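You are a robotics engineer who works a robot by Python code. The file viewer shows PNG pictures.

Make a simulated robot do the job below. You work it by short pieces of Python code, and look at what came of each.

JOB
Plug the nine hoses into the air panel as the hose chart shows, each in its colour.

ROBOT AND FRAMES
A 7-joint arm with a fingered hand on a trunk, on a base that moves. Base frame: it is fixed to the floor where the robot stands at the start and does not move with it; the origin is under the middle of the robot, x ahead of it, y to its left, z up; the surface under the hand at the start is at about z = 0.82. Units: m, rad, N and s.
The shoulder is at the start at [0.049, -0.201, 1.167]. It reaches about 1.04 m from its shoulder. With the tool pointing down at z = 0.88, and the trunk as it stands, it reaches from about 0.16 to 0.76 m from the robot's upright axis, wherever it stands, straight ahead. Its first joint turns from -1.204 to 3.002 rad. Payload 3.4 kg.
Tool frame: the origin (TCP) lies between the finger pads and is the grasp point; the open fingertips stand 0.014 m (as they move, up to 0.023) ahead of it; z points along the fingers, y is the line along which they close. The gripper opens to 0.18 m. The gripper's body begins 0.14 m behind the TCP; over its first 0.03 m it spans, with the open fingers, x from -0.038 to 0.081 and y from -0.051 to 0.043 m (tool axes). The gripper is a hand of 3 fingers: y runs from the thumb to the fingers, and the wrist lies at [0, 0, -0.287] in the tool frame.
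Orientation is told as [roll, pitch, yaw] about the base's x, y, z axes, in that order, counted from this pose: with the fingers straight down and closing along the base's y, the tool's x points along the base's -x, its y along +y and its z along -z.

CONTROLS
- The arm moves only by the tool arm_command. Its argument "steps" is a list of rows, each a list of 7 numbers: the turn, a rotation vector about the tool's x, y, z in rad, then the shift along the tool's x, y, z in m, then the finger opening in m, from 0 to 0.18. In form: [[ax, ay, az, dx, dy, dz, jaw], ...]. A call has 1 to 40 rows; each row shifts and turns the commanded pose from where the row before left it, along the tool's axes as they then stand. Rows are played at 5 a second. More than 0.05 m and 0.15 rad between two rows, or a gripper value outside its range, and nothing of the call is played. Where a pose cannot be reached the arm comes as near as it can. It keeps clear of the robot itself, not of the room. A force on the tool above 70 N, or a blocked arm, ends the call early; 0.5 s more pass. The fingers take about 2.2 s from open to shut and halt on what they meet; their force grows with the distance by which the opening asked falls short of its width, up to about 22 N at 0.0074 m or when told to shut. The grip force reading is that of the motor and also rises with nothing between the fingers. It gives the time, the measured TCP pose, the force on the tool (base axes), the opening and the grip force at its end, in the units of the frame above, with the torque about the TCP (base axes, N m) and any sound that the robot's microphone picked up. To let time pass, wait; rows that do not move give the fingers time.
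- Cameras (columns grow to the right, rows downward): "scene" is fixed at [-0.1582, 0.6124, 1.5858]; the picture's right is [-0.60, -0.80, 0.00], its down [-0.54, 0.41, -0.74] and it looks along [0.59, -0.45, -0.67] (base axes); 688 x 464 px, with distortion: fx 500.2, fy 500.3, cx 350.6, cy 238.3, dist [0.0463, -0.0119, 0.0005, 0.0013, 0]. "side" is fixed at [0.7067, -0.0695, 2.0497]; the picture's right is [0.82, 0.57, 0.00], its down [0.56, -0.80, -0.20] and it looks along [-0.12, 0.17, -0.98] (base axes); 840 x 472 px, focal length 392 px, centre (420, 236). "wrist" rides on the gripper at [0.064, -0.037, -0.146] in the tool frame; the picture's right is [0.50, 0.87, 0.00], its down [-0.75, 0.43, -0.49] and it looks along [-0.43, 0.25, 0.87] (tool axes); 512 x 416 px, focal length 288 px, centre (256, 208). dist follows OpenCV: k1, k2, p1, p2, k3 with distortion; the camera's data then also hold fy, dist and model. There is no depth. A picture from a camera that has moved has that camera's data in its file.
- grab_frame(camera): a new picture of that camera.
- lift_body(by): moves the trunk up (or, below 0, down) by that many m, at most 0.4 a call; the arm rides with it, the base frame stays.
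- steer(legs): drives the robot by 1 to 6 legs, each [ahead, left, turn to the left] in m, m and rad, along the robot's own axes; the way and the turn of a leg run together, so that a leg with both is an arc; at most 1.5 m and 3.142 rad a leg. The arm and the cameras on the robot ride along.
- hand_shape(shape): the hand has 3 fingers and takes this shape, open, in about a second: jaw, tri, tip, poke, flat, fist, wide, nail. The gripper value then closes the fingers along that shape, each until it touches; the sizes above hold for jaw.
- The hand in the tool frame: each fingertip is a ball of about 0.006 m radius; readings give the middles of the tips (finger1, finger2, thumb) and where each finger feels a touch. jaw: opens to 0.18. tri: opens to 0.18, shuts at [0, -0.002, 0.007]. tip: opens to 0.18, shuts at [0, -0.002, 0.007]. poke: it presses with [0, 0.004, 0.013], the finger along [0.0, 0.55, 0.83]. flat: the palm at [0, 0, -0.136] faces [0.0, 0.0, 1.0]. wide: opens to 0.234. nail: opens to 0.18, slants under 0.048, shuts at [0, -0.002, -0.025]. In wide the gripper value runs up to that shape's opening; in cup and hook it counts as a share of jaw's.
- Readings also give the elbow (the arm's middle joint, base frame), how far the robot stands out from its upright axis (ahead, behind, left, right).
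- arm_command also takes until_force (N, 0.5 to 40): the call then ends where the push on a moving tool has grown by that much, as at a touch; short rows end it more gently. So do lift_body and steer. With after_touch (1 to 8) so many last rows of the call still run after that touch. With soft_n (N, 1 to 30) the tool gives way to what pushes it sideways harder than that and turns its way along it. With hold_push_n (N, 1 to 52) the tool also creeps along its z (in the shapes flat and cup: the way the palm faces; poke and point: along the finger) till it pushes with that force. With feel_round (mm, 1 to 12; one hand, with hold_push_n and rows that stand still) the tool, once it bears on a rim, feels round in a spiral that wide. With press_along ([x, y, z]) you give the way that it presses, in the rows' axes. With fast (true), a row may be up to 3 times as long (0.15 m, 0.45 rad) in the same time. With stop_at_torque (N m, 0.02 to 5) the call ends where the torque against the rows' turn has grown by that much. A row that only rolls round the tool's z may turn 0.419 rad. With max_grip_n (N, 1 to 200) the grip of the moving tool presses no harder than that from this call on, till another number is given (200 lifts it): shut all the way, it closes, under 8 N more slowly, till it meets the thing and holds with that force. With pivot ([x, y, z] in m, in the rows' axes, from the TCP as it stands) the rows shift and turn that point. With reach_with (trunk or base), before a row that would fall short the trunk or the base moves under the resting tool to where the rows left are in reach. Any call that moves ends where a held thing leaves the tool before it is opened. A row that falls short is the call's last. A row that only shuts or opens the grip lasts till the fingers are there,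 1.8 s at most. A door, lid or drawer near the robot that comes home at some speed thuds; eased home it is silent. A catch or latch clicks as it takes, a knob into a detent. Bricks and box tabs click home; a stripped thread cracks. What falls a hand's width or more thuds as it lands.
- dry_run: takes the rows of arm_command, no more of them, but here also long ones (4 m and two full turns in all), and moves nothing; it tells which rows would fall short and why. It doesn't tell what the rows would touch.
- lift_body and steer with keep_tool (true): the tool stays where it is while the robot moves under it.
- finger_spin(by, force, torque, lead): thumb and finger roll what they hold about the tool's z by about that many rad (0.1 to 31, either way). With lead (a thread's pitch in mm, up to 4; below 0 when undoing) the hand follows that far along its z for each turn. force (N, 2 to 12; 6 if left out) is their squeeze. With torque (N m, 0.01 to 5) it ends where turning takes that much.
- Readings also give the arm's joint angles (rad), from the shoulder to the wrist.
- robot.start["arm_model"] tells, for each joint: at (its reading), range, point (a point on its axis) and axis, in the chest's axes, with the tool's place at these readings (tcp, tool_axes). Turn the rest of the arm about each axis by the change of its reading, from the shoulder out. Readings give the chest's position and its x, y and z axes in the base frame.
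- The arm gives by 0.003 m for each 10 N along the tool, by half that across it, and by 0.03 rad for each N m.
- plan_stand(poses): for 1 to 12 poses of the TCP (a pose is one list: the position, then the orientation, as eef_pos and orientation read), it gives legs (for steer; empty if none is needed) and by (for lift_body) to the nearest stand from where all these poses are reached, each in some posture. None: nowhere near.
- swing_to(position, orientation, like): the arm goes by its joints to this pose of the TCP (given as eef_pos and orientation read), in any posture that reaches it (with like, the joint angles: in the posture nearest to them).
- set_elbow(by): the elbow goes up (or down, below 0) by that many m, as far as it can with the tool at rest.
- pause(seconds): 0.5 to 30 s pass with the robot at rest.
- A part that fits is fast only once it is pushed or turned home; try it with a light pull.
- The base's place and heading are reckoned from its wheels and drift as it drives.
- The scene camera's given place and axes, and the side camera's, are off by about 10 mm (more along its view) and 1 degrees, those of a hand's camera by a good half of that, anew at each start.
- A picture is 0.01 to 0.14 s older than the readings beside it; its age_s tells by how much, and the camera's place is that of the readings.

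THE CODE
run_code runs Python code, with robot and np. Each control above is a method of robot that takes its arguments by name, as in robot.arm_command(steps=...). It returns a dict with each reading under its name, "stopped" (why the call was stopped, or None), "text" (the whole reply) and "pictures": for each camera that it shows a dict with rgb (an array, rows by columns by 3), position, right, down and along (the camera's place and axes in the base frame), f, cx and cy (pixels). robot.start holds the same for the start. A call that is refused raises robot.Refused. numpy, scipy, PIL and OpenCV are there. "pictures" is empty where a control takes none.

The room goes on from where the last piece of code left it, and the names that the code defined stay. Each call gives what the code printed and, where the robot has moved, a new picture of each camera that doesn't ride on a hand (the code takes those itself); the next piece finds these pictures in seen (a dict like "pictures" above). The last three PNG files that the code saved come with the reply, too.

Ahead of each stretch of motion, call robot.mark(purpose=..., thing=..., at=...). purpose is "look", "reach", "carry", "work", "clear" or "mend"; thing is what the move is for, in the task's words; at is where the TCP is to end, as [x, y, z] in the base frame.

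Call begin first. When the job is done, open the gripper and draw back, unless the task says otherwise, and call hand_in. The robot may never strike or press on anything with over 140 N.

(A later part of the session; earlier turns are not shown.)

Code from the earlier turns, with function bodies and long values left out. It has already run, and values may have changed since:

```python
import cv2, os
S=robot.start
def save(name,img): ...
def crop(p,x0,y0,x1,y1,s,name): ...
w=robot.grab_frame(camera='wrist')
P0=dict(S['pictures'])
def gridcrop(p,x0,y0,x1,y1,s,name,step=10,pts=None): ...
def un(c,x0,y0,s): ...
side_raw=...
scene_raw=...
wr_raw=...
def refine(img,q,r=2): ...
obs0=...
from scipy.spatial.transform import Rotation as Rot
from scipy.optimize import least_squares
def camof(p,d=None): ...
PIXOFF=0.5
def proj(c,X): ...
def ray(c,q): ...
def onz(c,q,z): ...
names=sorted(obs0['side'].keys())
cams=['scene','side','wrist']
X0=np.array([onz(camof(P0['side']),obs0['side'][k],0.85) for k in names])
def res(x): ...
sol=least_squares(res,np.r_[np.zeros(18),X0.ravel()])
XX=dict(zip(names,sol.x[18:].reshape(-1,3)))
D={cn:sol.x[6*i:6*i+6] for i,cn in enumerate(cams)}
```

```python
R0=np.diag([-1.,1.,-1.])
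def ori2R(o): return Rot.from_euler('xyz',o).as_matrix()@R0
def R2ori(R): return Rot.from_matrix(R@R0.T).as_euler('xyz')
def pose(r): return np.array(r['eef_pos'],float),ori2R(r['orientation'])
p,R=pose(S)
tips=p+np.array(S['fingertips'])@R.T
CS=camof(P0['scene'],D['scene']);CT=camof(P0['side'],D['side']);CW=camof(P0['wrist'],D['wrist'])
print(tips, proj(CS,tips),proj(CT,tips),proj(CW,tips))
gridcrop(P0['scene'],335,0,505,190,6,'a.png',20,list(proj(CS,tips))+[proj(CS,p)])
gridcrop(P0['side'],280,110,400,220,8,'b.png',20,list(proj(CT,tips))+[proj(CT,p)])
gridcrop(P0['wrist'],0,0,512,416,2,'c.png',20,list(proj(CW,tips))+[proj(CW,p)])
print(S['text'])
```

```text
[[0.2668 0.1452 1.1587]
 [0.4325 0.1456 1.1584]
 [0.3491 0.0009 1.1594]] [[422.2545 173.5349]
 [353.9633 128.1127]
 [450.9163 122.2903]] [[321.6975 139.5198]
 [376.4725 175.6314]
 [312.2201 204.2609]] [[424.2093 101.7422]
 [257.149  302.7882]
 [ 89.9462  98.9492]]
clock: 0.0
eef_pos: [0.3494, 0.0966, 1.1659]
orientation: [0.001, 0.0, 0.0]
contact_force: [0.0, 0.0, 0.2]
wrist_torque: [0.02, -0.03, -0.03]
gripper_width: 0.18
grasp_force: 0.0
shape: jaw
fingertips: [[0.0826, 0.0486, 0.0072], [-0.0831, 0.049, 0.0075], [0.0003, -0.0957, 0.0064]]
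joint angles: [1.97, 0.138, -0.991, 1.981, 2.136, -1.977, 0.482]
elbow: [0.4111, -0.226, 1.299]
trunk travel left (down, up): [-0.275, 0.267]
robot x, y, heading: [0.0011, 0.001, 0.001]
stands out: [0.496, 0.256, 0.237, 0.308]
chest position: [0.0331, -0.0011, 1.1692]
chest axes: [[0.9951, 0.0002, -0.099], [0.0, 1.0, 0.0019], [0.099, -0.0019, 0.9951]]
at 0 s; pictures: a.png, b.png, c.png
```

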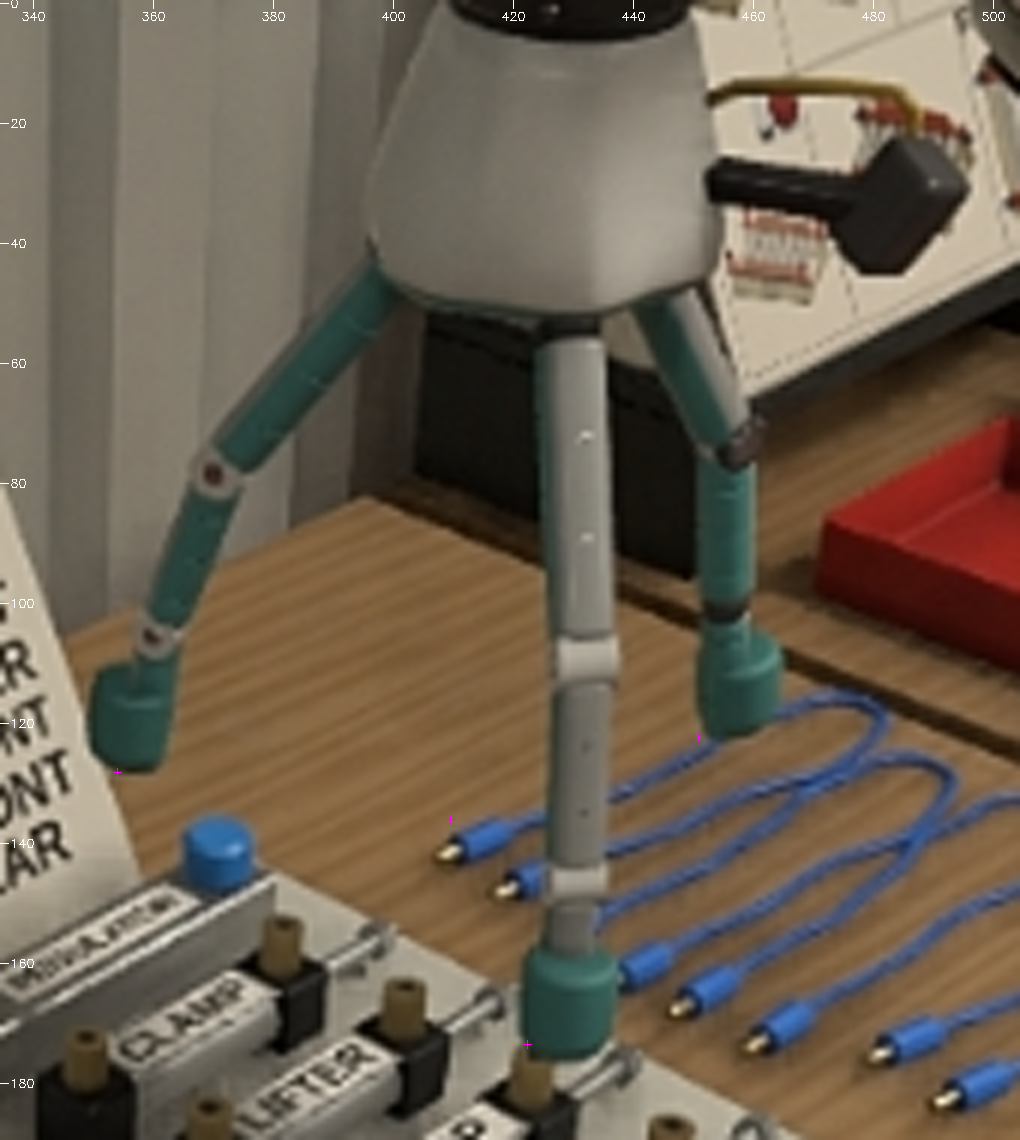

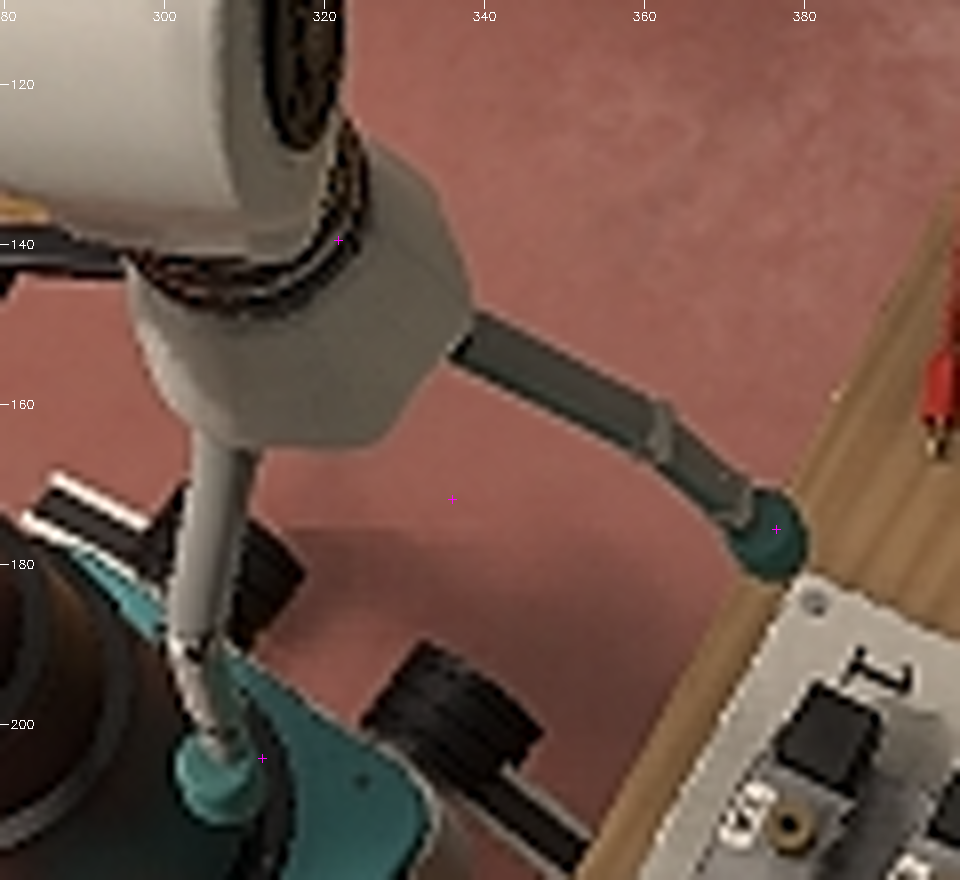

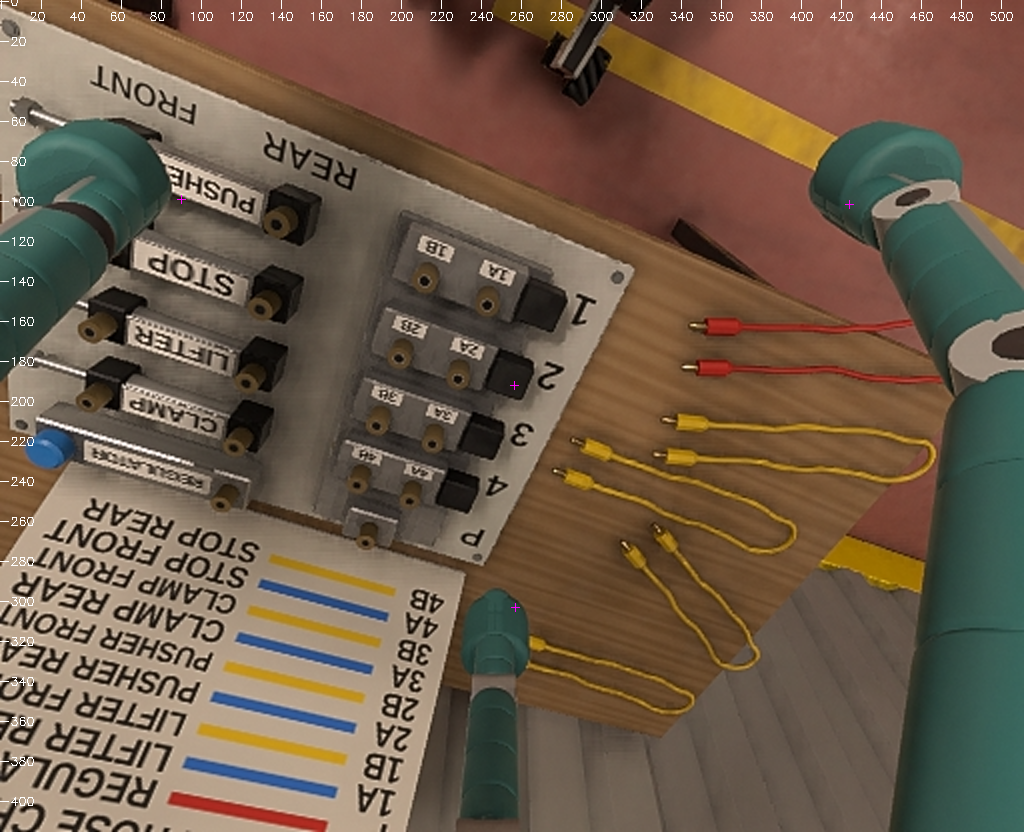

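```python
def tri(rs):
    A=np.zeros((3,3));b=np.zeros(3)
    for o,d in rs:
        M=np.eye(3)-np.outer(d,d);A+=M;b+=M@o
    X=np.linalg.solve(A,b)
    return X,[np.linalg.norm(np.cross(X-o,d)) for o,d in rs]
def rr(c,q): return (c['t'],ray(c,q))
for nm,rs in dict(th=[rr(CS,(457.5,113)),rr(CT,(306,206.5))],f2=[rr(CS,(356.5,118.5)),rr(CT,(375.5,176.5))],thw=[rr(CS,(457.5,113)),rr(CW,(47,88))],f2w=[rr(CS,(356.5,118.5)),rr(CW,(248,318))],f1w=[rr(CS,(429,166)),rr(CW,(444,88))]).items():
    X,e=tri(rs);print(nm,R.T@(X-p),e)
im=P0['wrist']['rgb']
def z(im,x0,y0,x1,y1,s): return cv2.resize(im[y0:y1,x0:x1],None,fx=s,fy=s,interpolation=cv2.INTER_LANCZOS4)
def gam(im,g=0.7): return (255*(im/255.)**g).astype(np.uint8)
save('a.png',gam(np.hstack([z(im,0,50,100,150,5),z(im,200,280,300,380,5),z(im,395,50,495,150,5)])))
save('b.png',gam(z(im,270,150,400,295,9)))
save('c.png',gam(z(P0['scene']['rgb'],180,245,325,345,10)))
```

```text
th [ 0.0022 -0.1084 -0.008 ] [np.float64(0.0013498462763242688), np.float64(0.0013498462763240444)]
f2 [-0.0865  0.0421 -0.0066] [np.float64(0.0005377391540565974), np.float64(0.0005377391540565342)]
thw [ 0.0011 -0.1078 -0.0075] [np.float64(8.755104743643547e-05), np.float64(8.75510474365738e-05)]
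f2w [-0.085   0.0426 -0.0074] [np.float64(2.8523462872108648e-05), np.float64(2.8523462872060296e-05)]
f1w [ 0.0891  0.0435 -0.0075] [np.float64(8.393124915361468e-05), np.float64(8.393124915366235e-05)]
at 0 s; pictures: a.png, b.png, c.png
```

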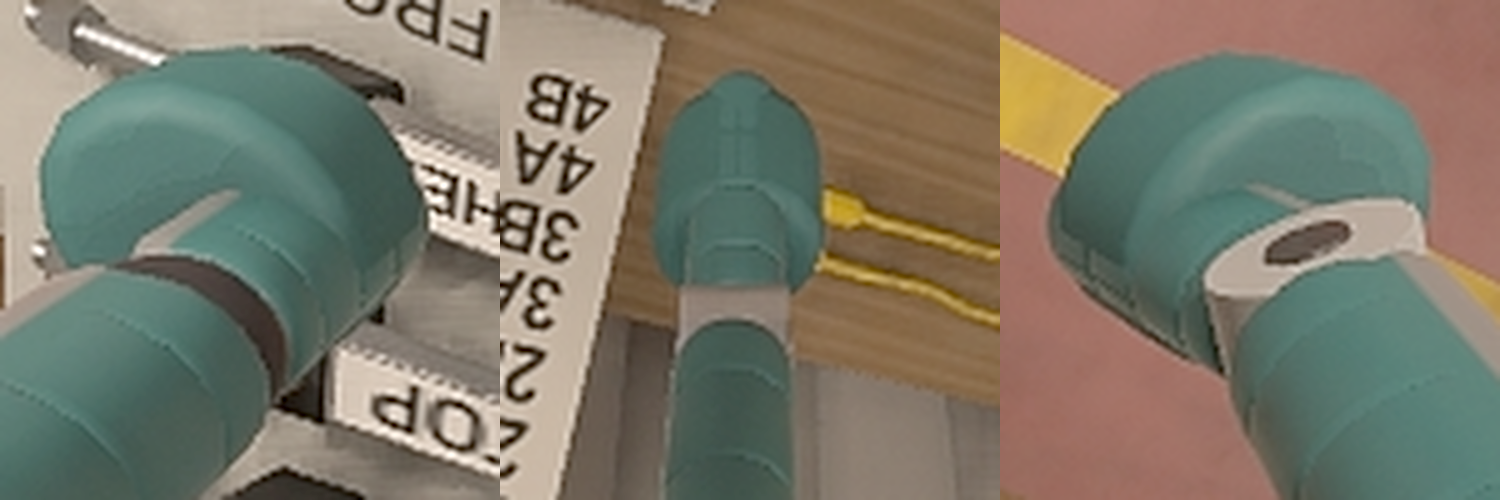

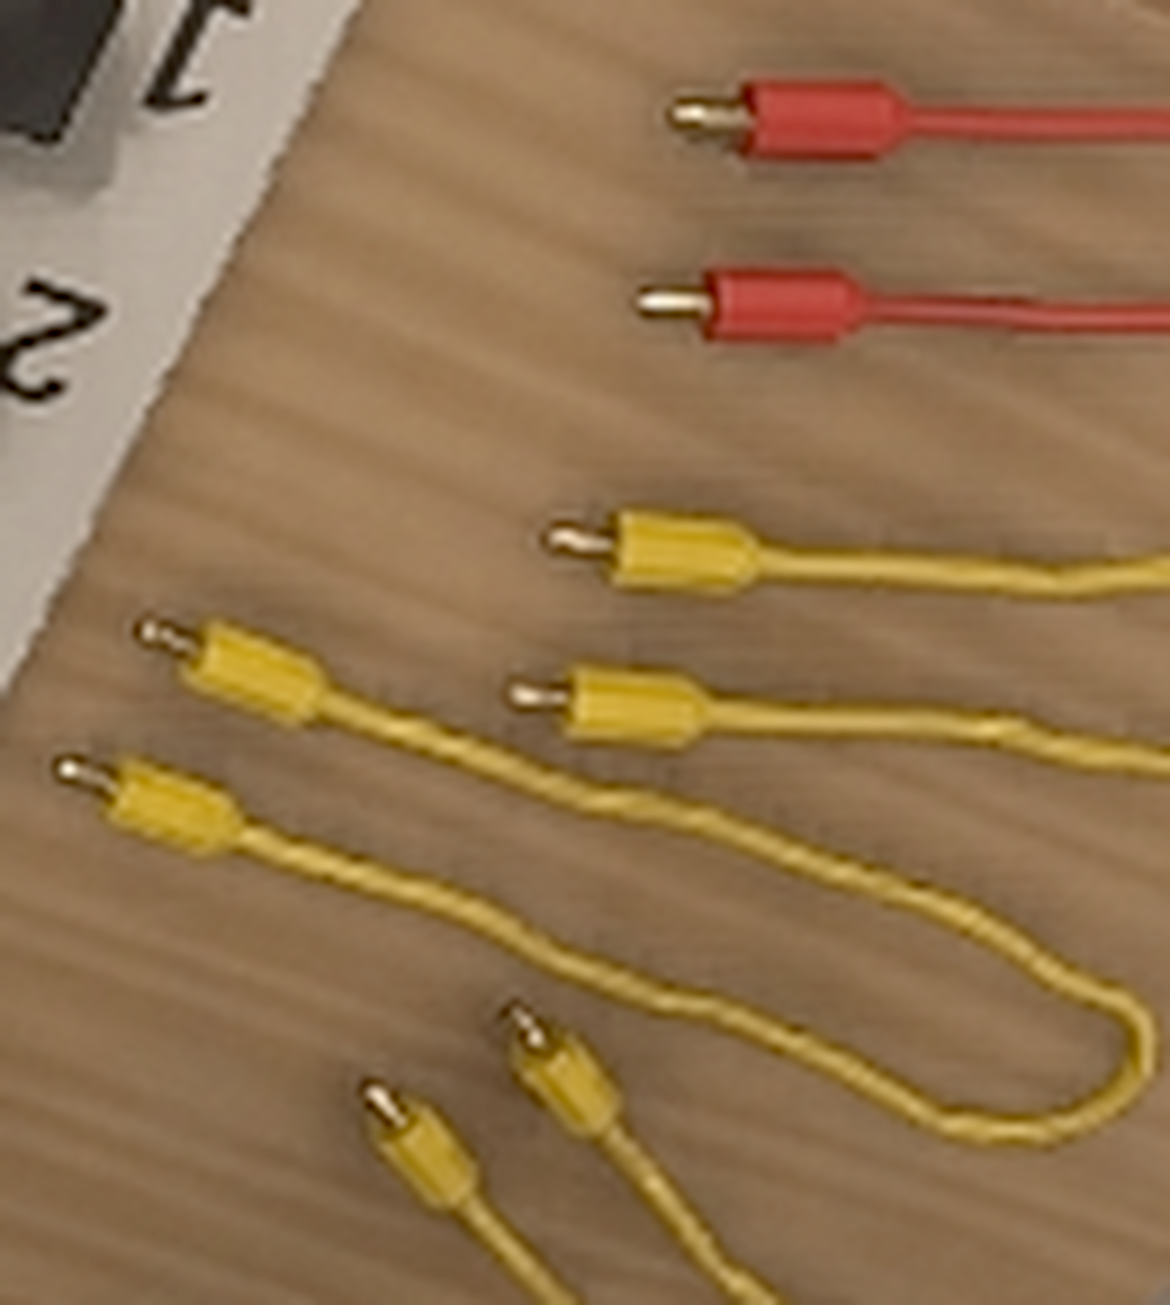

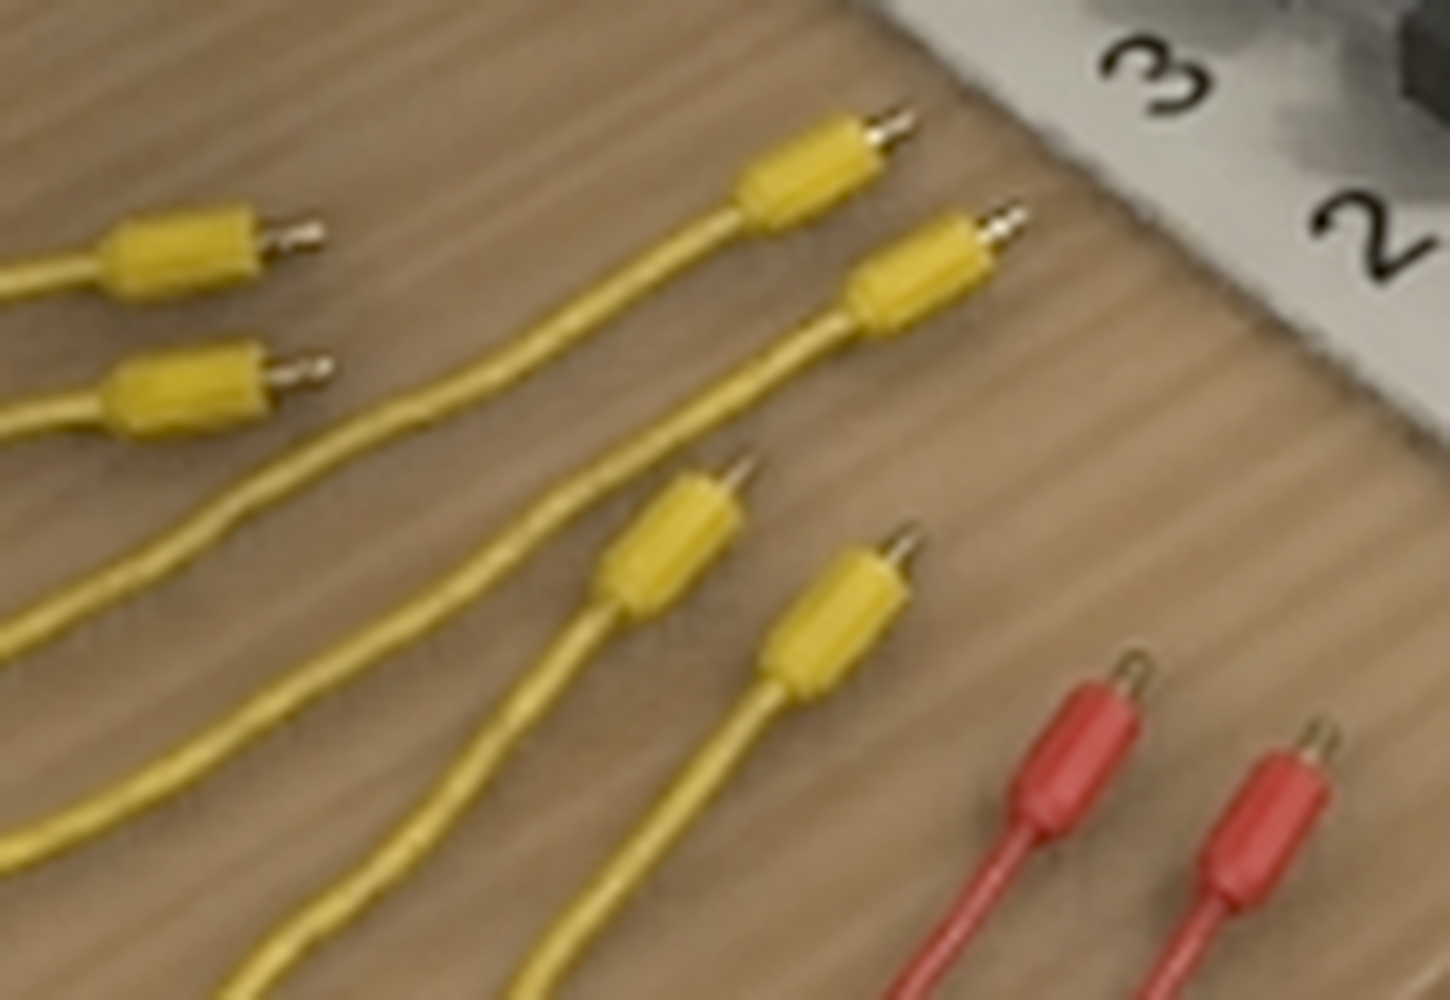

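```python
capobs={'scene':{'th':(457.5,113),'f2':(356.5,118.5),'f1':(429,166)},'side':{'th':(306,206.5),'f2':(375.5,176.5)},'wrist':{'th':(47,88),'f2':(248,318),'f1':(444,88)}}
fdir={'f1':np.array([0.866,0.5,0]),'f2':np.array([-0.866,0.5,0]),'th':np.array([0,-1.,0])}
X0=np.array([XX[k] if k!='SF' else (XX['LF']+XX['PF'])/2 for k in names])
def res2(x):
    r=list(res(x[:-2]))
    X=x[18:-2].reshape(-1,3)
    r.append((X[names.index('SF'),2]-X[names.index('LF'),2])/0.0003)
    for i,cn in enumerate(cams):
        c=camof(P0[cn],x[6*i:6*i+6])
        for k,q in capobs[cn].items():
            Xc=p+R@(fdir[k]*x[-2]+[0,0,x[-1]])
            r+=list((proj(c,Xc)-q)/(2 if cn=='wrist' else 0.7))
    r.append((x[-1]+0.006)/0.003)
    return np.array(r)
sol=least_squares(res2,np.r_[sol.x[:18],X0.ravel(),0.1,-0.007])
print(sol.cost,sol.x[:18].reshape(3,6),sol.x[-2:])
XX=dict(zip(names,sol.x[18:-2].reshape(-1,3)))
D={cn:sol.x[6*i:6*i+6] for i,cn in enumerate(cams)}
CS=camof(P0['scene'],D['scene']);CT=camof(P0['side'],D['side']);CW=camof(P0['wrist'],D['wrist'])
for k in names: print(k,XX[k])
zp=XX['Ra'][2]
# plug size from the wrist picture
for nm,pts in dict(Ra=[(668,114),(745,118),(885,120),(912,121)],Rb=[(637,301),(708,304),(840,306),(866,308)],Y1a=[(542,538),(615,547),(740,557),(765,560)]).items():
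    Q=np.array([onz(CW,un(q,270,150,9),zp) for q in pts]);print(nm,np.linalg.norm(np.diff(Q,axis=0),axis=1),Q[0]-Q[2])
print('width',np.linalg.norm(onz(CW,un((810,81),270,150,9),zp)-onz(CW,un((810,158),270,150,9),zp)))
print('red loop',tri([rr(CS,un((770,1050),30,190,4)),rr(CT,un((200,77),380,80,6))]))
print('Y3 loop',tri([rr(CS,un((128,450),30,190,4)),rr(CT,un((945,322),380,80,6))]))
print('table corners',tri([rr(CS,un((675,1025),30,190,4)),rr(CT,un((255,68),380,80,6))]),tri([rr(CS,un((25,243),30,190,4)),rr(CT,un((1247,510),380,80,6))]))
print('chart',tri([rr(CS,un((32,238),170,30,4)),rr(CT,un((1335,350),290,170,5))]),tri([rr(CS,un((603,40),170,30,4)),rr(CT,un((990,1150),290,170,5))]),tri([rr(CS,un((265,738),170,30,4)),rr(CT,un((975,330),290,170,5))]))
tipraw=dict(Ra=(101,520),Rb=(172,528),Y1a=(274,553),Y1b=(345,566),Y2a=(302,708),Y2b=(367,741),Y3a=(513,557),Y3b=(555,616),Y4a=(825,847),Y4b=(890,888))
UU={}
for k,v in tipraw.items():
    d=onz(CT,un(v,380,80,6),zp)-XX[k];d[2]=0;UU[k]=d/np.linalg.norm(d)
for k,v in dict(B1a=(445,119),B1b=(503,168),B2a=(607,147),B2b=(679,182),B3a=(744,201),B3b=(814,244),B4a=(870,330),B4b=(933,383)).items():
    d=onz(CT,un(v,230,320,6),zp)-XX[k];d[2]=0;UU[k]=d/np.linalg.norm(d)
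for k in UU: print(k,np.degrees(np.arctan2(UU[k][1],UU[k][0])).round())
```

```text
15.178963473278 [[-0.0041  0.0024  0.0033  0.0091  0.0105 -0.0081]
 [ 0.0038 -0.005  -0.0018  0.0002  0.0024  0.0035]
 [ 0.0056  0.0035  0.0053 -0.0105  0.0033 -0.0022]] [ 0.1006 -0.0061]
1A [0.4249 0.1245 0.8842]
1B [0.4322 0.0749 0.8842]
2A [0.4922 0.1343 0.8844]
2B [0.4997 0.0848 0.884 ]
3A [0.5596 0.1443 0.8844]
3B [0.5671 0.0947 0.8842]
4A [0.6273 0.1542 0.8839]
4B [0.6344 0.1046 0.8843]
B1a [ 0.4571 -0.341   0.8309]
B1b [ 0.4973 -0.3432  0.8309]
B2a [ 0.5377 -0.3065  0.8308]
B2b [ 0.5772 -0.3012  0.8305]
B3a [ 0.6092 -0.2906  0.8309]
B3b [ 0.6488 -0.2851  0.8309]
B4a [ 0.6936 -0.3044  0.8309]
B4b [ 0.7329 -0.3056  0.8308]
CF [ 0.6682 -0.1236  0.8845]
CR [ 0.6508 -0.0043  0.8844]
LF [ 0.6006 -0.1333  0.8849]
LR [ 0.583  -0.0141  0.8847]
P [0.6952 0.139  0.8842]
PF [ 0.4661 -0.1531  0.8848]
PR [ 0.4483 -0.0337  0.8846]
REG [0.7196 0.0036 0.8843]
Ra [0.3547 0.3195 0.8306]
Rb [0.3903 0.3391 0.8307]
SF [ 0.5333 -0.1434  0.8849]
SR [ 0.5158 -0.0244  0.8843]
Y1a [0.4453 0.3586 0.8314]
Y1b [0.482  0.3745 0.8316]
Y2a [0.5173 0.298  0.8312]
Y2b [0.5572 0.3017 0.8309]
Y3a [0.5789 0.4323 0.8305]
Y3b [0.6151 0.4167 0.8307]
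Y4a [0.7933 0.392  0.8309]
Y4b [0.8335 0.3937 0.8306]
s1 [0.3657 0.2147 0.8301]
s2 [0.7037 0.2655 0.8296]
s3 [ 0.772  -0.1969  0.8323]
s4 [ 0.4348 -0.2481  0.829 ]
Ra [0.0152 0.0274 0.0053] [ 0.0204 -0.0374  0.    ]
Rb [0.0145 0.0269 0.0054] [ 0.0199 -0.0363  0.    ]
Y1a [0.0161 0.0273 0.0055] [ 0.0176 -0.0396  0.    ]
width 0.01619342769864667
red loop (array([0.2503, 0.5524, 0.8105]), [np.float64(0.006663409312827779), np.float64(0.006663409312827492)])
Y3 loop (array([0.6913, 0.6617, 0.8283]), [np.float64(0.0005891062813060057), np.float64(0.0005891062813061623)])
table corners (array([0.2767, 0.5753, 0.8157]), [np.float64(0.0037195725067442798), np.float64(0.0037195725067442798)]) (array([0.8883, 0.6663, 0.8188]), [np.float64(0.00018064449896052826), np.float64(0.00018064449896059445)])
chart (array([0.8835, 0.2878, 1.089 ]), [np.float64(0.0007122078035618708), np.float64(0.0007122078035619743)]) (array([ 0.9438, -0.1282,  1.0878]), [np.float64(0.0008381593947572562), np.float64(0.0008381593947573495)]) (array([0.7362, 0.2655, 0.827 ]), [np.float64(0.0006102602274526537), np.float64(0.000610260227452668)])
Ra -58.0
Rb -61.0
Y1a -61.0
Y1b -62.0
Y2a -82.0
Y2b -83.0
Y3a -113.0
Y3b -110.0
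Y4a -86.0
Y4b -86.0
B1a 86.0
B1b 90.0
B2a 97.0
B2b 96.0
B3a 96.0
B3b 94.0
B4a 89.0
B4b 88.0
at 0 s; pictures: none, as the robot has not moved
```

```python
AM=S['arm_model']
qa=np.array(AM['at']);QL=np.array(AM['range']);AP=np.array(AM['point']);AX=np.array(AM['axis']);AX/=np.linalg.norm(AX,axis=1)[:,None]
T0p=np.array(AM['tcp']);T0R=np.array(AM['tool_axes']).T
U_,_,V_=np.linalg.svd(T0R);T0R=U_@V_
def chest(r): 
    C=np.array(r['chest axes']).T;U_,_,V_=np.linalg.svd(C);return np.array(r['chest position']),U_@V_
def rod(a,t):
    K=np.array([[0,-a[2],a[1]],[a[2],0,-a[0]],[-a[1],a[0],0]]);return np.eye(3)+np.sin(t)*K+(1-np.cos(t))*K@K
def fk(q,ch,full=False):
    Rr=ch[1].copy();t=ch[0].copy();pts=[];axs=[]
    for i in range(7):
        pts.append(Rr@AP[i]+t);axs.append(Rr@AX[i])
        Ri=rod(AX[i],q[i]-qa[i]);t=t+Rr@(AP[i]-Ri@AP[i]);Rr=Rr@Ri
    P=Rr@T0p+t;RR=Rr@T0R
    return (P,RR,np.array(pts),np.array(axs)) if full else (P,RR)
def ik(P,RR,ch,q0,it=80,mid=0.02):
    q=np.array(q0,float)
    for i in range(it):
        a,b,pts,axs=fk(q,ch,True)
        e=np.r_[P-a,0.3*Rot.from_matrix(RR@b.T).as_rotvec()]
        J=np.vstack([np.cross(axs,a-pts).T,0.3*axs.T])
        m=np.minimum(q-QL[:,0],QL[:,1]-q)
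        g=np.where(q-QL[:,0]<QL[:,1]-q,1,-1)*np.clip(0.6-m,0,None)
        Ji=J.T@np.linalg.inv(J@J.T+1e-4*np.eye(6))
        dq=Ji@e+(np.eye(7)-Ji@J)@g*(0.3 if i<it-8 else 0)*(mid>0)
        n=np.abs(dq).max()
        if n>0.3:dq*=0.3/n
        q=np.clip(q+dq,QL[:,0],QL[:,1])
        if n<1e-4:break
    a,b,pts,axs=fk(q,ch,True)
    err=np.linalg.norm(np.r_[P-a,0.3*Rot.from_matrix(RR@b.T).as_rotvec()])
    return q,err,np.minimum(q-QL[:,0],QL[:,1]-q).min(),pts[3]
ch0=chest(S)
print(fk(qa,ch0,True))
Z=np.array([0,0,1.])
def Rpick(u,al,roll=0):
    z_=u*np.cos(al)-Z*np.sin(al);y_=-u*np.sin(al)-Z*np.cos(al)
    return np.array([np.cross(y_,z_),y_,z_]).T@rod(Z,roll)
def dirv(deg): return np.array([np.cos(np.radians(deg)),np.sin(np.radians(deg)),0])
rng=np.random.default_rng(0)
def best(P,RR,ch,n=8):
    out=[]
    for i in range(n):
        q0=qa if i==0 else rng.uniform(QL[:,0],QL[:,1])
        q,e,m,el=ik(P,RR,ch,q0)
        if e<1e-3: out.append((round(m,2),q.round(2),el.round(2),i))
    return out
for k in ['B1a','B4b']:
  for al in [25,35]:
    for roll in [0,-120]:
        Rr=Rpick(UU[k],np.radians(al),np.radians(roll))
        print(k,al,roll,'camz',(Rr@[0.064,-0.037,-0.146]).round(2))
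        for o in best(XX[k],Rr,ch0,5): print('   ',o)
```

```text
(array([0.3465, 0.0999, 1.1681]), array([[-1.    ,  0.0003,  0.0021],
       [ 0.0003,  1.    , -0.0011],
       [-0.0021, -0.0011, -1.    ]]), array([[ 0.0492, -0.1249,  1.168 ],
       [ 0.0492, -0.1998,  1.1679],
       [ 0.1583, -0.2158,  1.2021],
       [ 0.4112, -0.2264,  1.2996],
       [ 0.39  , -0.1273,  1.3602],
       [ 0.3459,  0.1003,  1.4552],
       [ 0.3461,  0.1002,  1.4002]]), array([[-0.    , -1.    ,  0.    ],
       [ 0.2986,  0.    , -0.9544],
       [ 0.9452, -0.1383,  0.2957],
       [-0.3221, -0.5427,  0.7757],
       [-0.4258,  0.8149,  0.3932],
       [ 0.8865,  0.4626,  0.0013],
       [ 0.0021, -0.0011, -1.    ]]))
B1a 25 0 camz [ 0.06 -0.12  0.1 ]
    (np.float64(0.21), array([-0.94,  1.96, -0.02,  1.5 ,  0.21,  1.24, -2.56]), array([ 0.19, -0.56,  1.21]), 0)
    (np.float64(0.09), array([ 1.82,  0.33,  2.4 ,  1.26, -1.78, -1.91,  0.26]), array([ 0.41, -0.34,  1.2 ]), 3)
B1a 25 -120 camz [-0.07 -0.11  0.1 ]
    (np.float64(0.43), array([ 0.18,  1.29, -0.21,  1.59,  2.44, -1.4 , -0.56]), array([ 0.09, -0.57,  1.06]), 0)
B1a 35 0 camz [ 0.06 -0.1   0.11]
    (np.float64(0.6), array([ 1.47,  1.47, -1.97,  1.49, -0.46,  1.19, -2.03]), array([ 0.11, -0.58,  1.14]), 3)
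    (np.float64(0.6), array([ 1.47,  1.47, -1.97,  1.49, -0.46,  1.19, -2.03]), array([ 0.11, -0.58,  1.14]), 4)
B1a 35 -120 camz [-0.07 -0.09  0.11]
    (np.float64(0.41), array([ 0.68,  1.48, -0.82,  1.71,  2.45, -1.21, -0.54]), array([ 0.1 , -0.58,  1.13]), 0)
    (np.float64(0.59), array([ 0.14,  1.26, -0.27,  1.43, -0.88,  1.41,  2.41]), array([ 0.09, -0.56,  1.04]), 1)
B4b 25 0 camz [ 0.06 -0.12  0.1 ]
B4b 25 -120 camz [-0.07 -0.11  0.1 ]
B4b 35 0 camz [ 0.06 -0.1   0.11]
B4b 35 -120 camz [-0.07 -0.1   0.11]
at 0 s; pictures: none, as the robot has not moved
```

```python
save('a.png',gam(z(P0['scene']['rgb'],330,60,688,464,3),0.55))
save('b.png',gam(z(P0['side']['rgb'],150,60,420,330,4),0.6))
for q in [(335,199),(345,212),(298,257),(318,280),(333,210),(303,250)]: print(q,onz(CT,q,0.08),onz(CT,q,0.25))
for q in [(484,333),(497,322),(522,250)]: print(q,onz(CS,q,0.0))
print('leg',onz(CS,(160,440),0.0),onz(CW,(340,112),0.0))
def P6(P,RR): return list(map(float,P))+list(map(float,R2ori(RR)))
def Rins(hd,al=0): # tool down, hose side (+y) toward heading hd
    h=dirv(hd);z_=-Z*np.cos(al)+h*np.sin(al);y_=h*np.cos(al)+Z*np.sin(al)
    return np.array([np.cross(y_,z_),y_,z_]).T
ps=[P6(XX[k],Rpick(UU[k],np.radians(28))) for k in ['B1a','B4b']]+[P6(XX[k]+[0,0,0.03],Rins(-90,0.2)) for k in ['4A','CR','1A']]
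r=robot.plan_stand(poses=ps);print(r['text'])
ps=[P6(XX[k],Rpick(UU[k],np.radians(28))) for k in ['Ra','Y1b','Y2a']]+[P6(XX[k]+[0,0,0.03],Rins(90,0.2)) for k in ['P','REG','CF','PF']]
r=robot.plan_stand(poses=ps);print(r['text'])
ps=[P6(XX[k],Rpick(UU[k],np.radians(28))) for k in ['Y3a','Y4b']]+[P6(XX[k]+[0,0,0.03],Rins(90,0.2)) for k in ['CF','PF']]
r=robot.plan_stand(poses=ps);print(r['text'])
```

```text
(335, 199) [0.0022 0.1855 0.08  ] [0.0629 0.164  0.25  ]
(345, 212) [0.0875 0.1587 0.08  ] [0.1409 0.1396 0.25  ]
(298, 257) [ 0.0325 -0.1662  0.08  ] [ 0.0907 -0.1573  0.25  ]
(318, 280) [ 0.1873 -0.2011  0.08  ] [ 0.2321 -0.1893  0.25  ]
(333, 210) [0.0296 0.1319 0.08  ] [0.088  0.1151 0.25  ]
(303, 250) [ 0.0312 -0.1233  0.08  ] [ 0.0895 -0.1182  0.25  ]
(484, 333) [ 0.4835 -0.5517  0.    ]
(497, 322) [ 0.4894 -0.6349  0.    ]
(522, 250) [ 0.6996 -1.0547  0.    ]
leg [0.824  0.6159 0.    ] [0.3348 0.5254 0.    ]
legs: [[0.15, 0.0, 0.0]]
by: -0.1
legs: [[0.0, 0.225, 0.0], [0.0, 0.0, 0.262]]
by: -0.1
legs: [[0.15, 0.375, 0.0], [0.0, 0.0, 0.524]]
by: -0.2
at 0 s; pictures: scene, side, a.png, b.png
```

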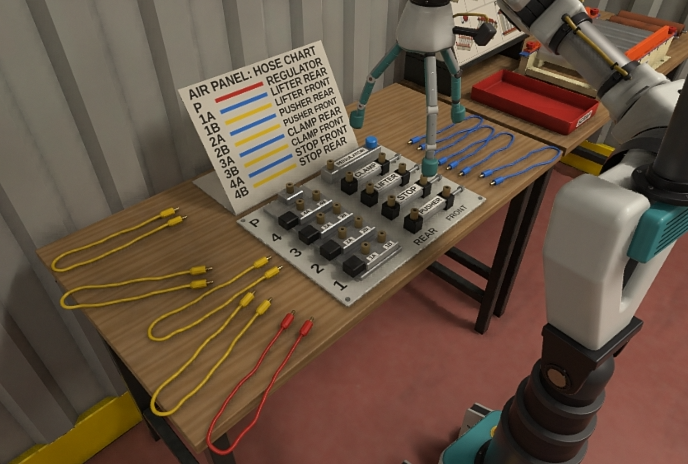

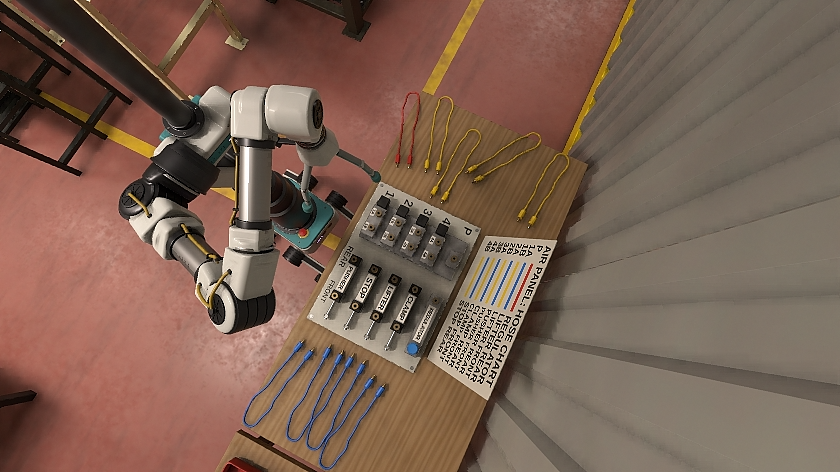

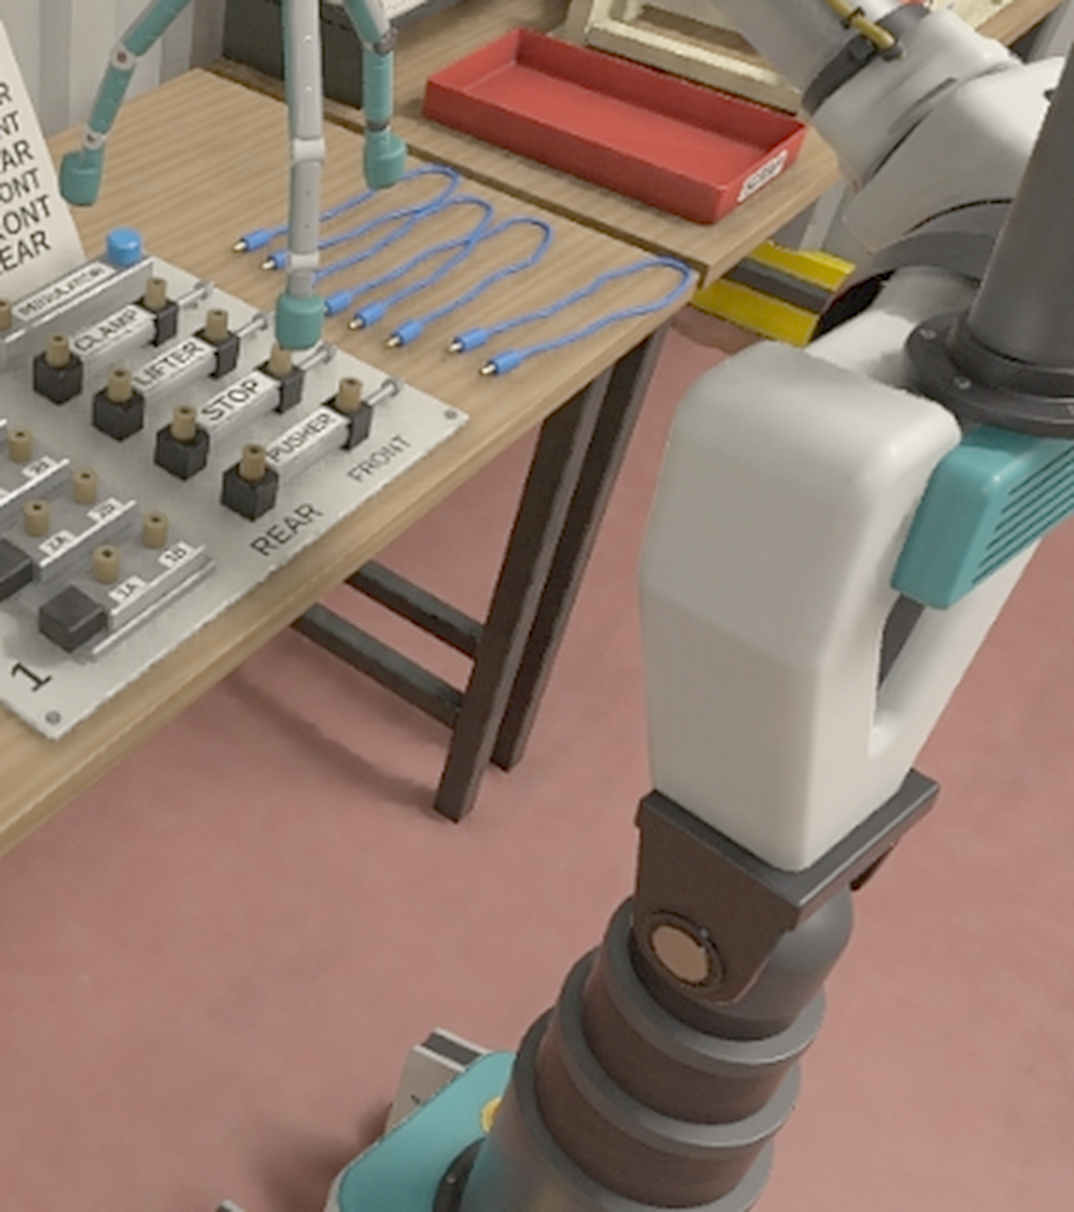

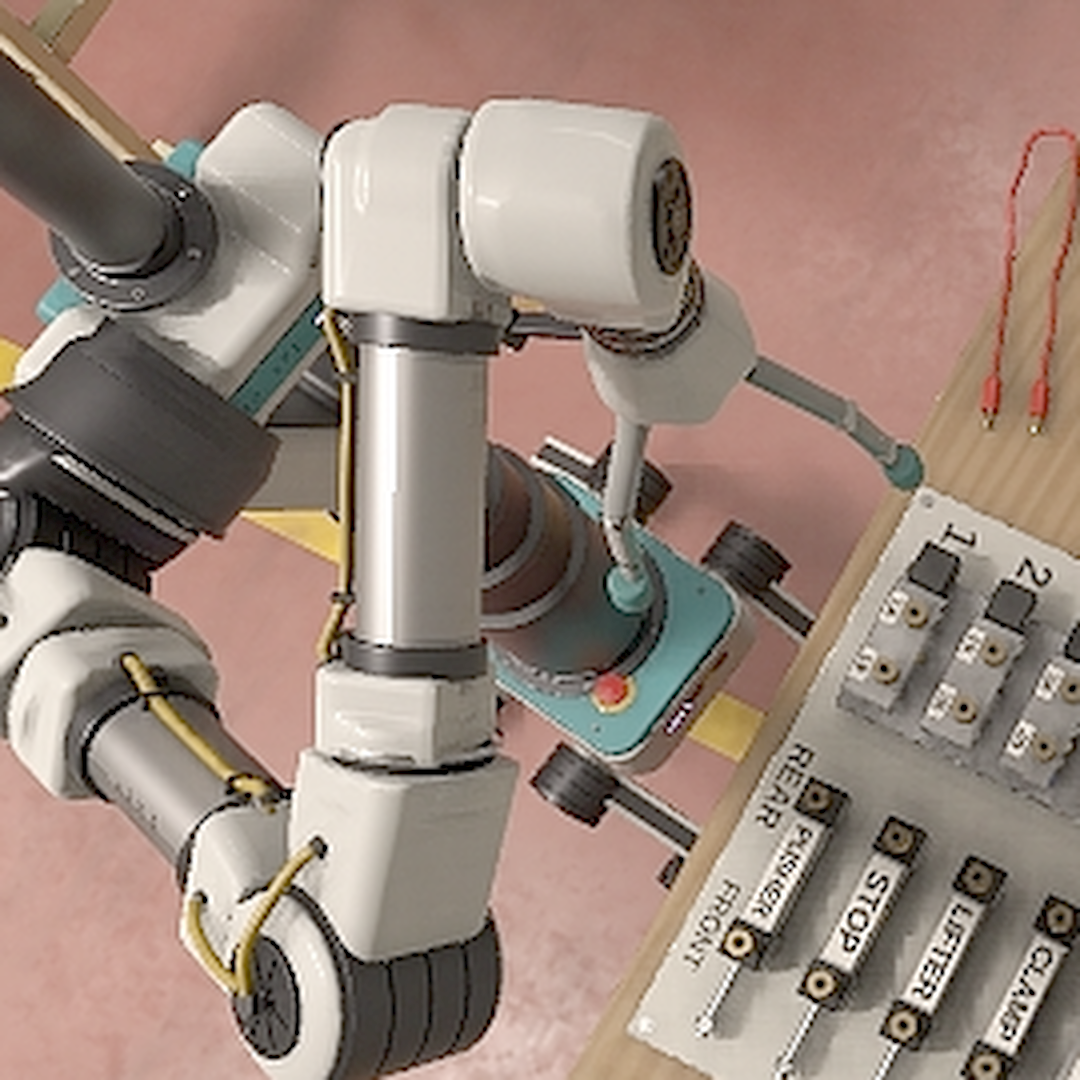

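```python
from scipy.spatial.transform import Slerp
def chest_at(x,y,h,dz=0):
    Rz=rod(Z,h);return (Rz@(ch0[0]-[0.001,0.001,0])+[x,y,dz],Rz@ch0[1])
def follow(ps,ch,q):
    out=[]
    for (a,A),(b,B) in zip(ps[:-1],ps[1:]):
        rv=Rot.from_matrix(A.T@B).as_rotvec();n=int(max(np.linalg.norm(rv)/0.3,np.linalg.norm(b-a)/0.1))+1
        worst=9;we=0
        for s in np.linspace(0,1,n+1)[1:]:
            q,e,m,el=ik(a+(b-a)*s,A@Rot.from_rotvec(rv*s).as_matrix(),ch,q,it=25)
            worst=min(worst,m);we=max(we,e)
        out.append((q.round(2),round(we,3),round(worst,2),el.round(2)))
    return out
al=np.radians(28)
for st in [(0.14,-0.02,0,0),(0.16,-0.02,0.15,0.05)]:
  for roll in [0,-120]:
    ch=chest_at(*st);Rr=rod(Z,np.radians(roll))
    ps=[fk(qa,ch)]
    if roll==0: ps.append((np.array([.5,-.1,1.05]),Rins(180)))
    for k,s in [('B1a','PR'),('B1b','2A'),('B4a','CR'),('B4b','4A')]:
        ps+=[(XX[k],Rpick(UU[k],al)@Rr),(XX[s]+[0,0,0.025],Rins(-90,0.25)@Rr)]
    print(st,roll)
    for o in follow(ps,ch,qa): print('  ',*o)
```

```text
(0.14, -0.02, 0, 0) 0
   [ 2.39  0.74 -1.7   2.42  2.2  -1.43 -1.54] 0.0 0.09 [ 0.42 -0.46  1.37]
   [ 2.97  2.57 -2.28  2.06  1.9  -2.01 -3.  ] 0.396 0.0 [ 0.13 -0.45  0.86]
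   [ 2.05  0.29 -1.75  2.47  1.89 -1.46 -2.62] 0.321 0.0 [ 0.54 -0.3   1.31]
   [ 2.97  2.57 -2.44  1.95  1.87 -2.01 -3.  ] 0.44 0.0 [ 0.13 -0.45  0.86]
   [ 1.96 -0.11 -1.69  1.95  1.9  -1.55 -2.71] 0.347 0.0 [ 0.55 -0.15  1.27]
   [ 0.51  0.67  0.1   1.48  1.76 -1.86 -3.  ] 0.421 0.0 [ 0.34 -0.46  0.91]
   [ 1.87  0.25 -1.73  1.88  1.73 -1.66 -3.  ] 0.338 0.0 [ 0.56 -0.29  1.24]
   [ 0.63  0.59  0.1   1.35  1.65 -1.91 -3.  ] 0.429 0.0 [ 0.38 -0.44  0.91]
   [ 1.84 -0.14 -1.69  1.53  1.77 -1.69 -3.  ] 0.327 0.0 [ 0.56 -0.13  1.23]
(0.14, -0.02, 0, 0) -120
   [ 1.74  1.82 -2.03  1.99  2.56 -1.18 -0.72] 0.023 0.0 [ 0.12 -0.6   1.15]
   [ 2.08  0.28 -1.77  2.47  1.9  -1.43  1.56] 0.169 0.0 [ 0.54 -0.3   1.31]
   [ 1.74  1.66 -2.03  1.86  2.62 -1.21 -0.76] 0.134 0.0 [ 0.18 -0.61  1.15]
   [ 2.02 -0.12 -1.73  1.95  1.94 -1.49  1.46] 0.068 0.0 [ 0.54 -0.14  1.29]
   [ 1.21  1.18 -1.31  1.39  2.55 -1.29 -0.6 ] 0.0 0.12 [ 0.35 -0.57  1.1 ]
   [ 2.06  0.2  -1.93  1.87  1.87 -1.46  1.03] 0.0 0.39 [ 0.55 -0.27  1.3 ]
   [ 1.16  1.09 -1.19  1.26  2.47 -1.34 -0.56] 0.0 0.39 [ 0.37 -0.55  1.08]
   [ 1.97 -0.17 -1.82  1.53  1.91 -1.55  1.09] 0.0 0.23 [ 0.55 -0.12  1.27]
(0.16, -0.02, 0.15, 0.05) 0
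   [ 2.36  0.93 -1.75  2.51  2.11 -1.42 -1.37] 0.06 0.0 [ 0.48 -0.47  1.38]
   [ 2.84  2.57 -2.06  2.14  1.83 -2.01 -3.  ] 0.408 0.0 [ 0.17 -0.46  0.93]
   [ 1.92  0.39 -1.85  2.51  1.72 -1.46 -2.42] 0.411 0.0 [ 0.61 -0.28  1.3 ]
   [ 2.97  2.57 -2.18  1.95  1.83 -2.01 -3.  ] 0.427 0.0 [ 0.21 -0.45  0.92]
   [ 1.89  0.01 -1.79  2.08  1.81 -1.48 -2.56] 0.356 0.0 [ 0.61 -0.13  1.3 ]
   [ 0.94  1.36 -1.22  1.41  2.66 -1.24 -3.  ] 0.59 0.0 [ 0.38 -0.56  1.15]
   [ 1.9   0.41 -1.9   2.05  1.7  -1.51 -2.98] 0.418 0.0 [ 0.61 -0.28  1.29]
   [ 0.34  1.04 -0.15  1.38  2.13 -1.49 -3.  ] 0.495 0.0 [ 0.36 -0.53  1.03]
   [ 1.83  0.02 -1.81  1.71  1.77 -1.56 -2.92] 0.345 0.0 [ 0.61 -0.13  1.27]
(0.16, -0.02, 0.15, 0.05) -120
   [ 1.75  2.03 -2.17  1.97  2.52 -1.17 -0.85] 0.101 0.0 [ 0.15 -0.59  1.19]
   [ 1.91  0.4  -1.84  2.51  1.71 -1.48  1.77] 0.294 0.0 [ 0.61 -0.28  1.3 ]
   [ 1.79  1.88 -2.2   1.86  2.57 -1.2  -0.88] 0.224 0.0 [ 0.2  -0.59  1.19]
   [ 1.9   0.01 -1.8   2.08  1.82 -1.47  1.63] 0.146 0.0 [ 0.61 -0.13  1.3 ]
   [ 1.23  1.37 -1.57  1.43  2.74 -1.18 -0.83] 0.005 0.0 [ 0.39 -0.56  1.17]
   [ 1.95  0.4  -1.95  2.05  1.73 -1.46  1.2 ] 0.0 0.24 [ 0.61 -0.28  1.31]
   [ 1.08  1.3  -1.33  1.32  2.66 -1.23 -0.76] 0.0 0.2 [ 0.41 -0.55  1.15]
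   [ 1.89  0.01 -1.86  1.71  1.81 -1.51  1.26] 0.0 0.28 [ 0.61 -0.13  1.29]
at 0 s; pictures: none, as the robot has not moved
```

```python
from scipy.ndimage import gaussian_filter1d
LAST=S; JAW=0.18; LOG=[]
def cur(): return pose(LAST)
def path(wps,start=None,v=0.04,wv=0.12,jaw0=None,smooth=0.25,ease=True,nmin=1):
    """wps: (P,R,jaw) -> list of (P,R,jaw) at row rate"""
    p0,R0_=start if start is not None else cur()
    pts=[(np.array(p0),R0_,JAW if jaw0 is None else jaw0)]+[(np.array(a,float),b,c) for a,b,c in wps]
    L=[max(np.linalg.norm(b[0]-a[0])/v,np.linalg.norm(Rot.from_matrix(a[1].T@b[1]).as_rotvec())/wv,1e-3) for a,b in zip(pts[:-1],pts[1:])]
    T=np.r_[0,np.cumsum(L)]
    N=400;ts=np.linspace(0,T[-1],N)
    Pp=np.array([np.interp(ts,T,[q[0][i] for q in pts]) for i in range(3)]).T
    Jj=np.interp(ts,T,[q[2] for q in pts])
    Q=Slerp(T,Rot.from_matrix([q[1] for q in pts]))(ts).as_quat()
    for i in range(1,N):
        if Q[i]@Q[i-1]<0:Q[i]*=-1
    if len(pts)>2 and smooth>0:
        sg=max(min(smooth*min(L),1.5)/T[-1]*N,1);pad=int(4*sg)+1
        def sm(A):
            pad_=min(pad,N-1)
            B=np.vstack([2*A[0]-A[pad_:0:-1],A,2*A[-1]-A[-2:-pad_-2:-1]]);return gaussian_filter1d(B,sg,axis=0)[pad_:-pad_]
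        Pp=sm(Pp);Q=sm(Q)
    n=max(int(np.ceil(T[-1]+(2 if ease else 0))),nmin)
    sp=np.ones(n)
    if ease and n>=4: sp[0]=0.45;sp[1]=0.8;sp[-1]=0.3;sp[-2]=min(sp[-2],0.6)
    s=np.cumsum(sp)/sp.sum()*(N-1)
    out=[]
    for x in s:
        i=min(int(x),N-2);f=x-i
        out.append((Pp[i]*(1-f)+Pp[i+1]*f,Rot.from_quat(Q[i]*(1-f)+Q[i+1]*f).as_matrix(),float(Jj[i]*(1-f)+Jj[i+1]*f)))
    out[-1]=pts[-1]
    return out
def rows(pl,start=None):
    a,A=start if start is not None else cur();o=[]
    for b,B,j in pl:
        o.append([float(x) for x in np.r_[Rot.from_matrix(A.T@B).as_rotvec(),A.T@(b-a),np.clip(j,0,0.18)]]);a,A=b,B
    return o
def show(r):
    print('t',r.get('clock'),'p',r['eef_pos'],'o',r['orientation'],'F',r['contact_force'],'T',r['wrist_torque'],'w',r['gripper_width'],'g',r['grasp_force'],'stop',r['stopped'])
    print('  q',r['joint angles'],'tips',r['fingertips'])
    known=['clock','eef_pos','orientation','contact_force','wrist_torque','gripper_width','grasp_force','shape','fingertips','joint angles','elbow','trunk travel','robot x','stands out','chest ']
    for l in r['text'].split('\n'):
        if l.strip() and not any(l.startswith(k) for k in known): print('  >',l)
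def cmd(rs,quiet=False,**kw):
    global LAST,JAW
    for i in range(0,len(rs),40):
        r=robot.arm_command(steps=rs[i:i+40],**kw);LAST=r;LOG.append(r);JAW=rs[min(i+39,len(rs)-1)][6]
        if r['stopped']:break
    if not quiet: show(r)
    return r
def go(wps,v=0.04,wv=0.12,smooth=0.25,ease=True,nmin=1,quiet=False,**kw):
    pl=path(wps,v=v,wv=wv,smooth=smooth,ease=ease,nmin=nmin)
    r=cmd(rows(pl),quiet=quiet,**kw)
    a,A=cur()
    if not quiet: print('  rows',len(pl),'err mm',(1000*(a-wps[-1][0])).round(1),'rot',Rot.from_matrix(A@wps[-1][1].T).as_rotvec().round(3))
    return r
def dry(wps,**k):
    pl=path(wps,**k);rs=rows(pl)
    if len(rs)>40: 
        idx=np.linspace(0,len(pl)-1,40).round().astype(int);rs=rows([pl[i] for i in idx])
    r=robot.dry_run(steps=rs);print(len(pl),r['text']);return r
ROLLB=rod(Z,np.radians(-120))
ZT=0.8232
def pickpose(c,u,al,roll,r=0.0156,h=0.0068,back=0.003):
    Rg=Rpick(u,al)
    M=np.array([c[0],c[1],ZT+h])-u*back
    return M-Rg[:,1]*r/2-Rg[:,2]*0.007,Rg@roll
al=np.radians(28)
Pg,Rg=pickpose(XX['B1a'],UU['B1a'],al,ROLLB,r=0.02)
print(Pg,R2ori(Rg))
pre=Pg+[0,0,0.05]-UU['B1a']*0.015
Rm=Slerp([0,1],Rot.from_matrix([cur()[1],Rg]))(0.55).as_matrix()
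wp=[([0.47,-0.15,1.06],Rm,0.08),(pre,Rg,0.03)]
dry(wp)
Pi,Ri=XX['PR']+[0,0,0.02],Rins(-90,0.25)@ROLLB
dry(wp+[(Pg,Rg,0.03),(Pg+[0,0.03,0.08],Rg,0),(Pi+[0,0,0.06],Ri,0),(Pi,Ri,0)])
for o in follow([cur()]+[w_[:2] for w_ in [(np.array(wp[0][0]),Rm),wp[1],(Pg,Rg),(Pi+[0,0,0.06],Ri),(Pi,Ri)]],ch0,qa): print(*o)
```

```text
[ 0.4568 -0.3455  0.8421] [ 0.7547  0.8705 -0.7528]
17 every row is in reach
fingertips at the last pose, as now bent (base frame): [[0.459, -0.309, 0.975], [0.537, -0.382, 0.848], [0.371, -0.37, 0.848]]
33 every row is in reach
fingertips at the last pose, as now bent (base frame): [[0.447, 0.058, 0.875], [0.53, -0.081, 0.911], [0.364, -0.081, 0.911]]
[ 1.95  1.16 -1.47  2.05  2.29 -1.41 -0.04] 0.0 0.36 [ 0.22 -0.54  1.22]
[ 1.45  1.52 -1.56  1.61  2.66 -1.33 -0.63] 0.0 0.2 [ 0.1  -0.58  1.16]
[ 1.27  1.47 -1.49  1.59  2.67 -1.26 -0.71] 0.0 0.2 [ 0.11 -0.58  1.14]
[ 2.22  0.35 -1.89  2.14  1.98 -1.47  1.1 ] 0.0 0.14 [ 0.37 -0.3   1.35]
[ 2.14  0.33 -1.98  2.16  1.86 -1.39  1.15] 0.0 0.35 [ 0.39 -0.3   1.33]
at 0 s; pictures: scene, side
```

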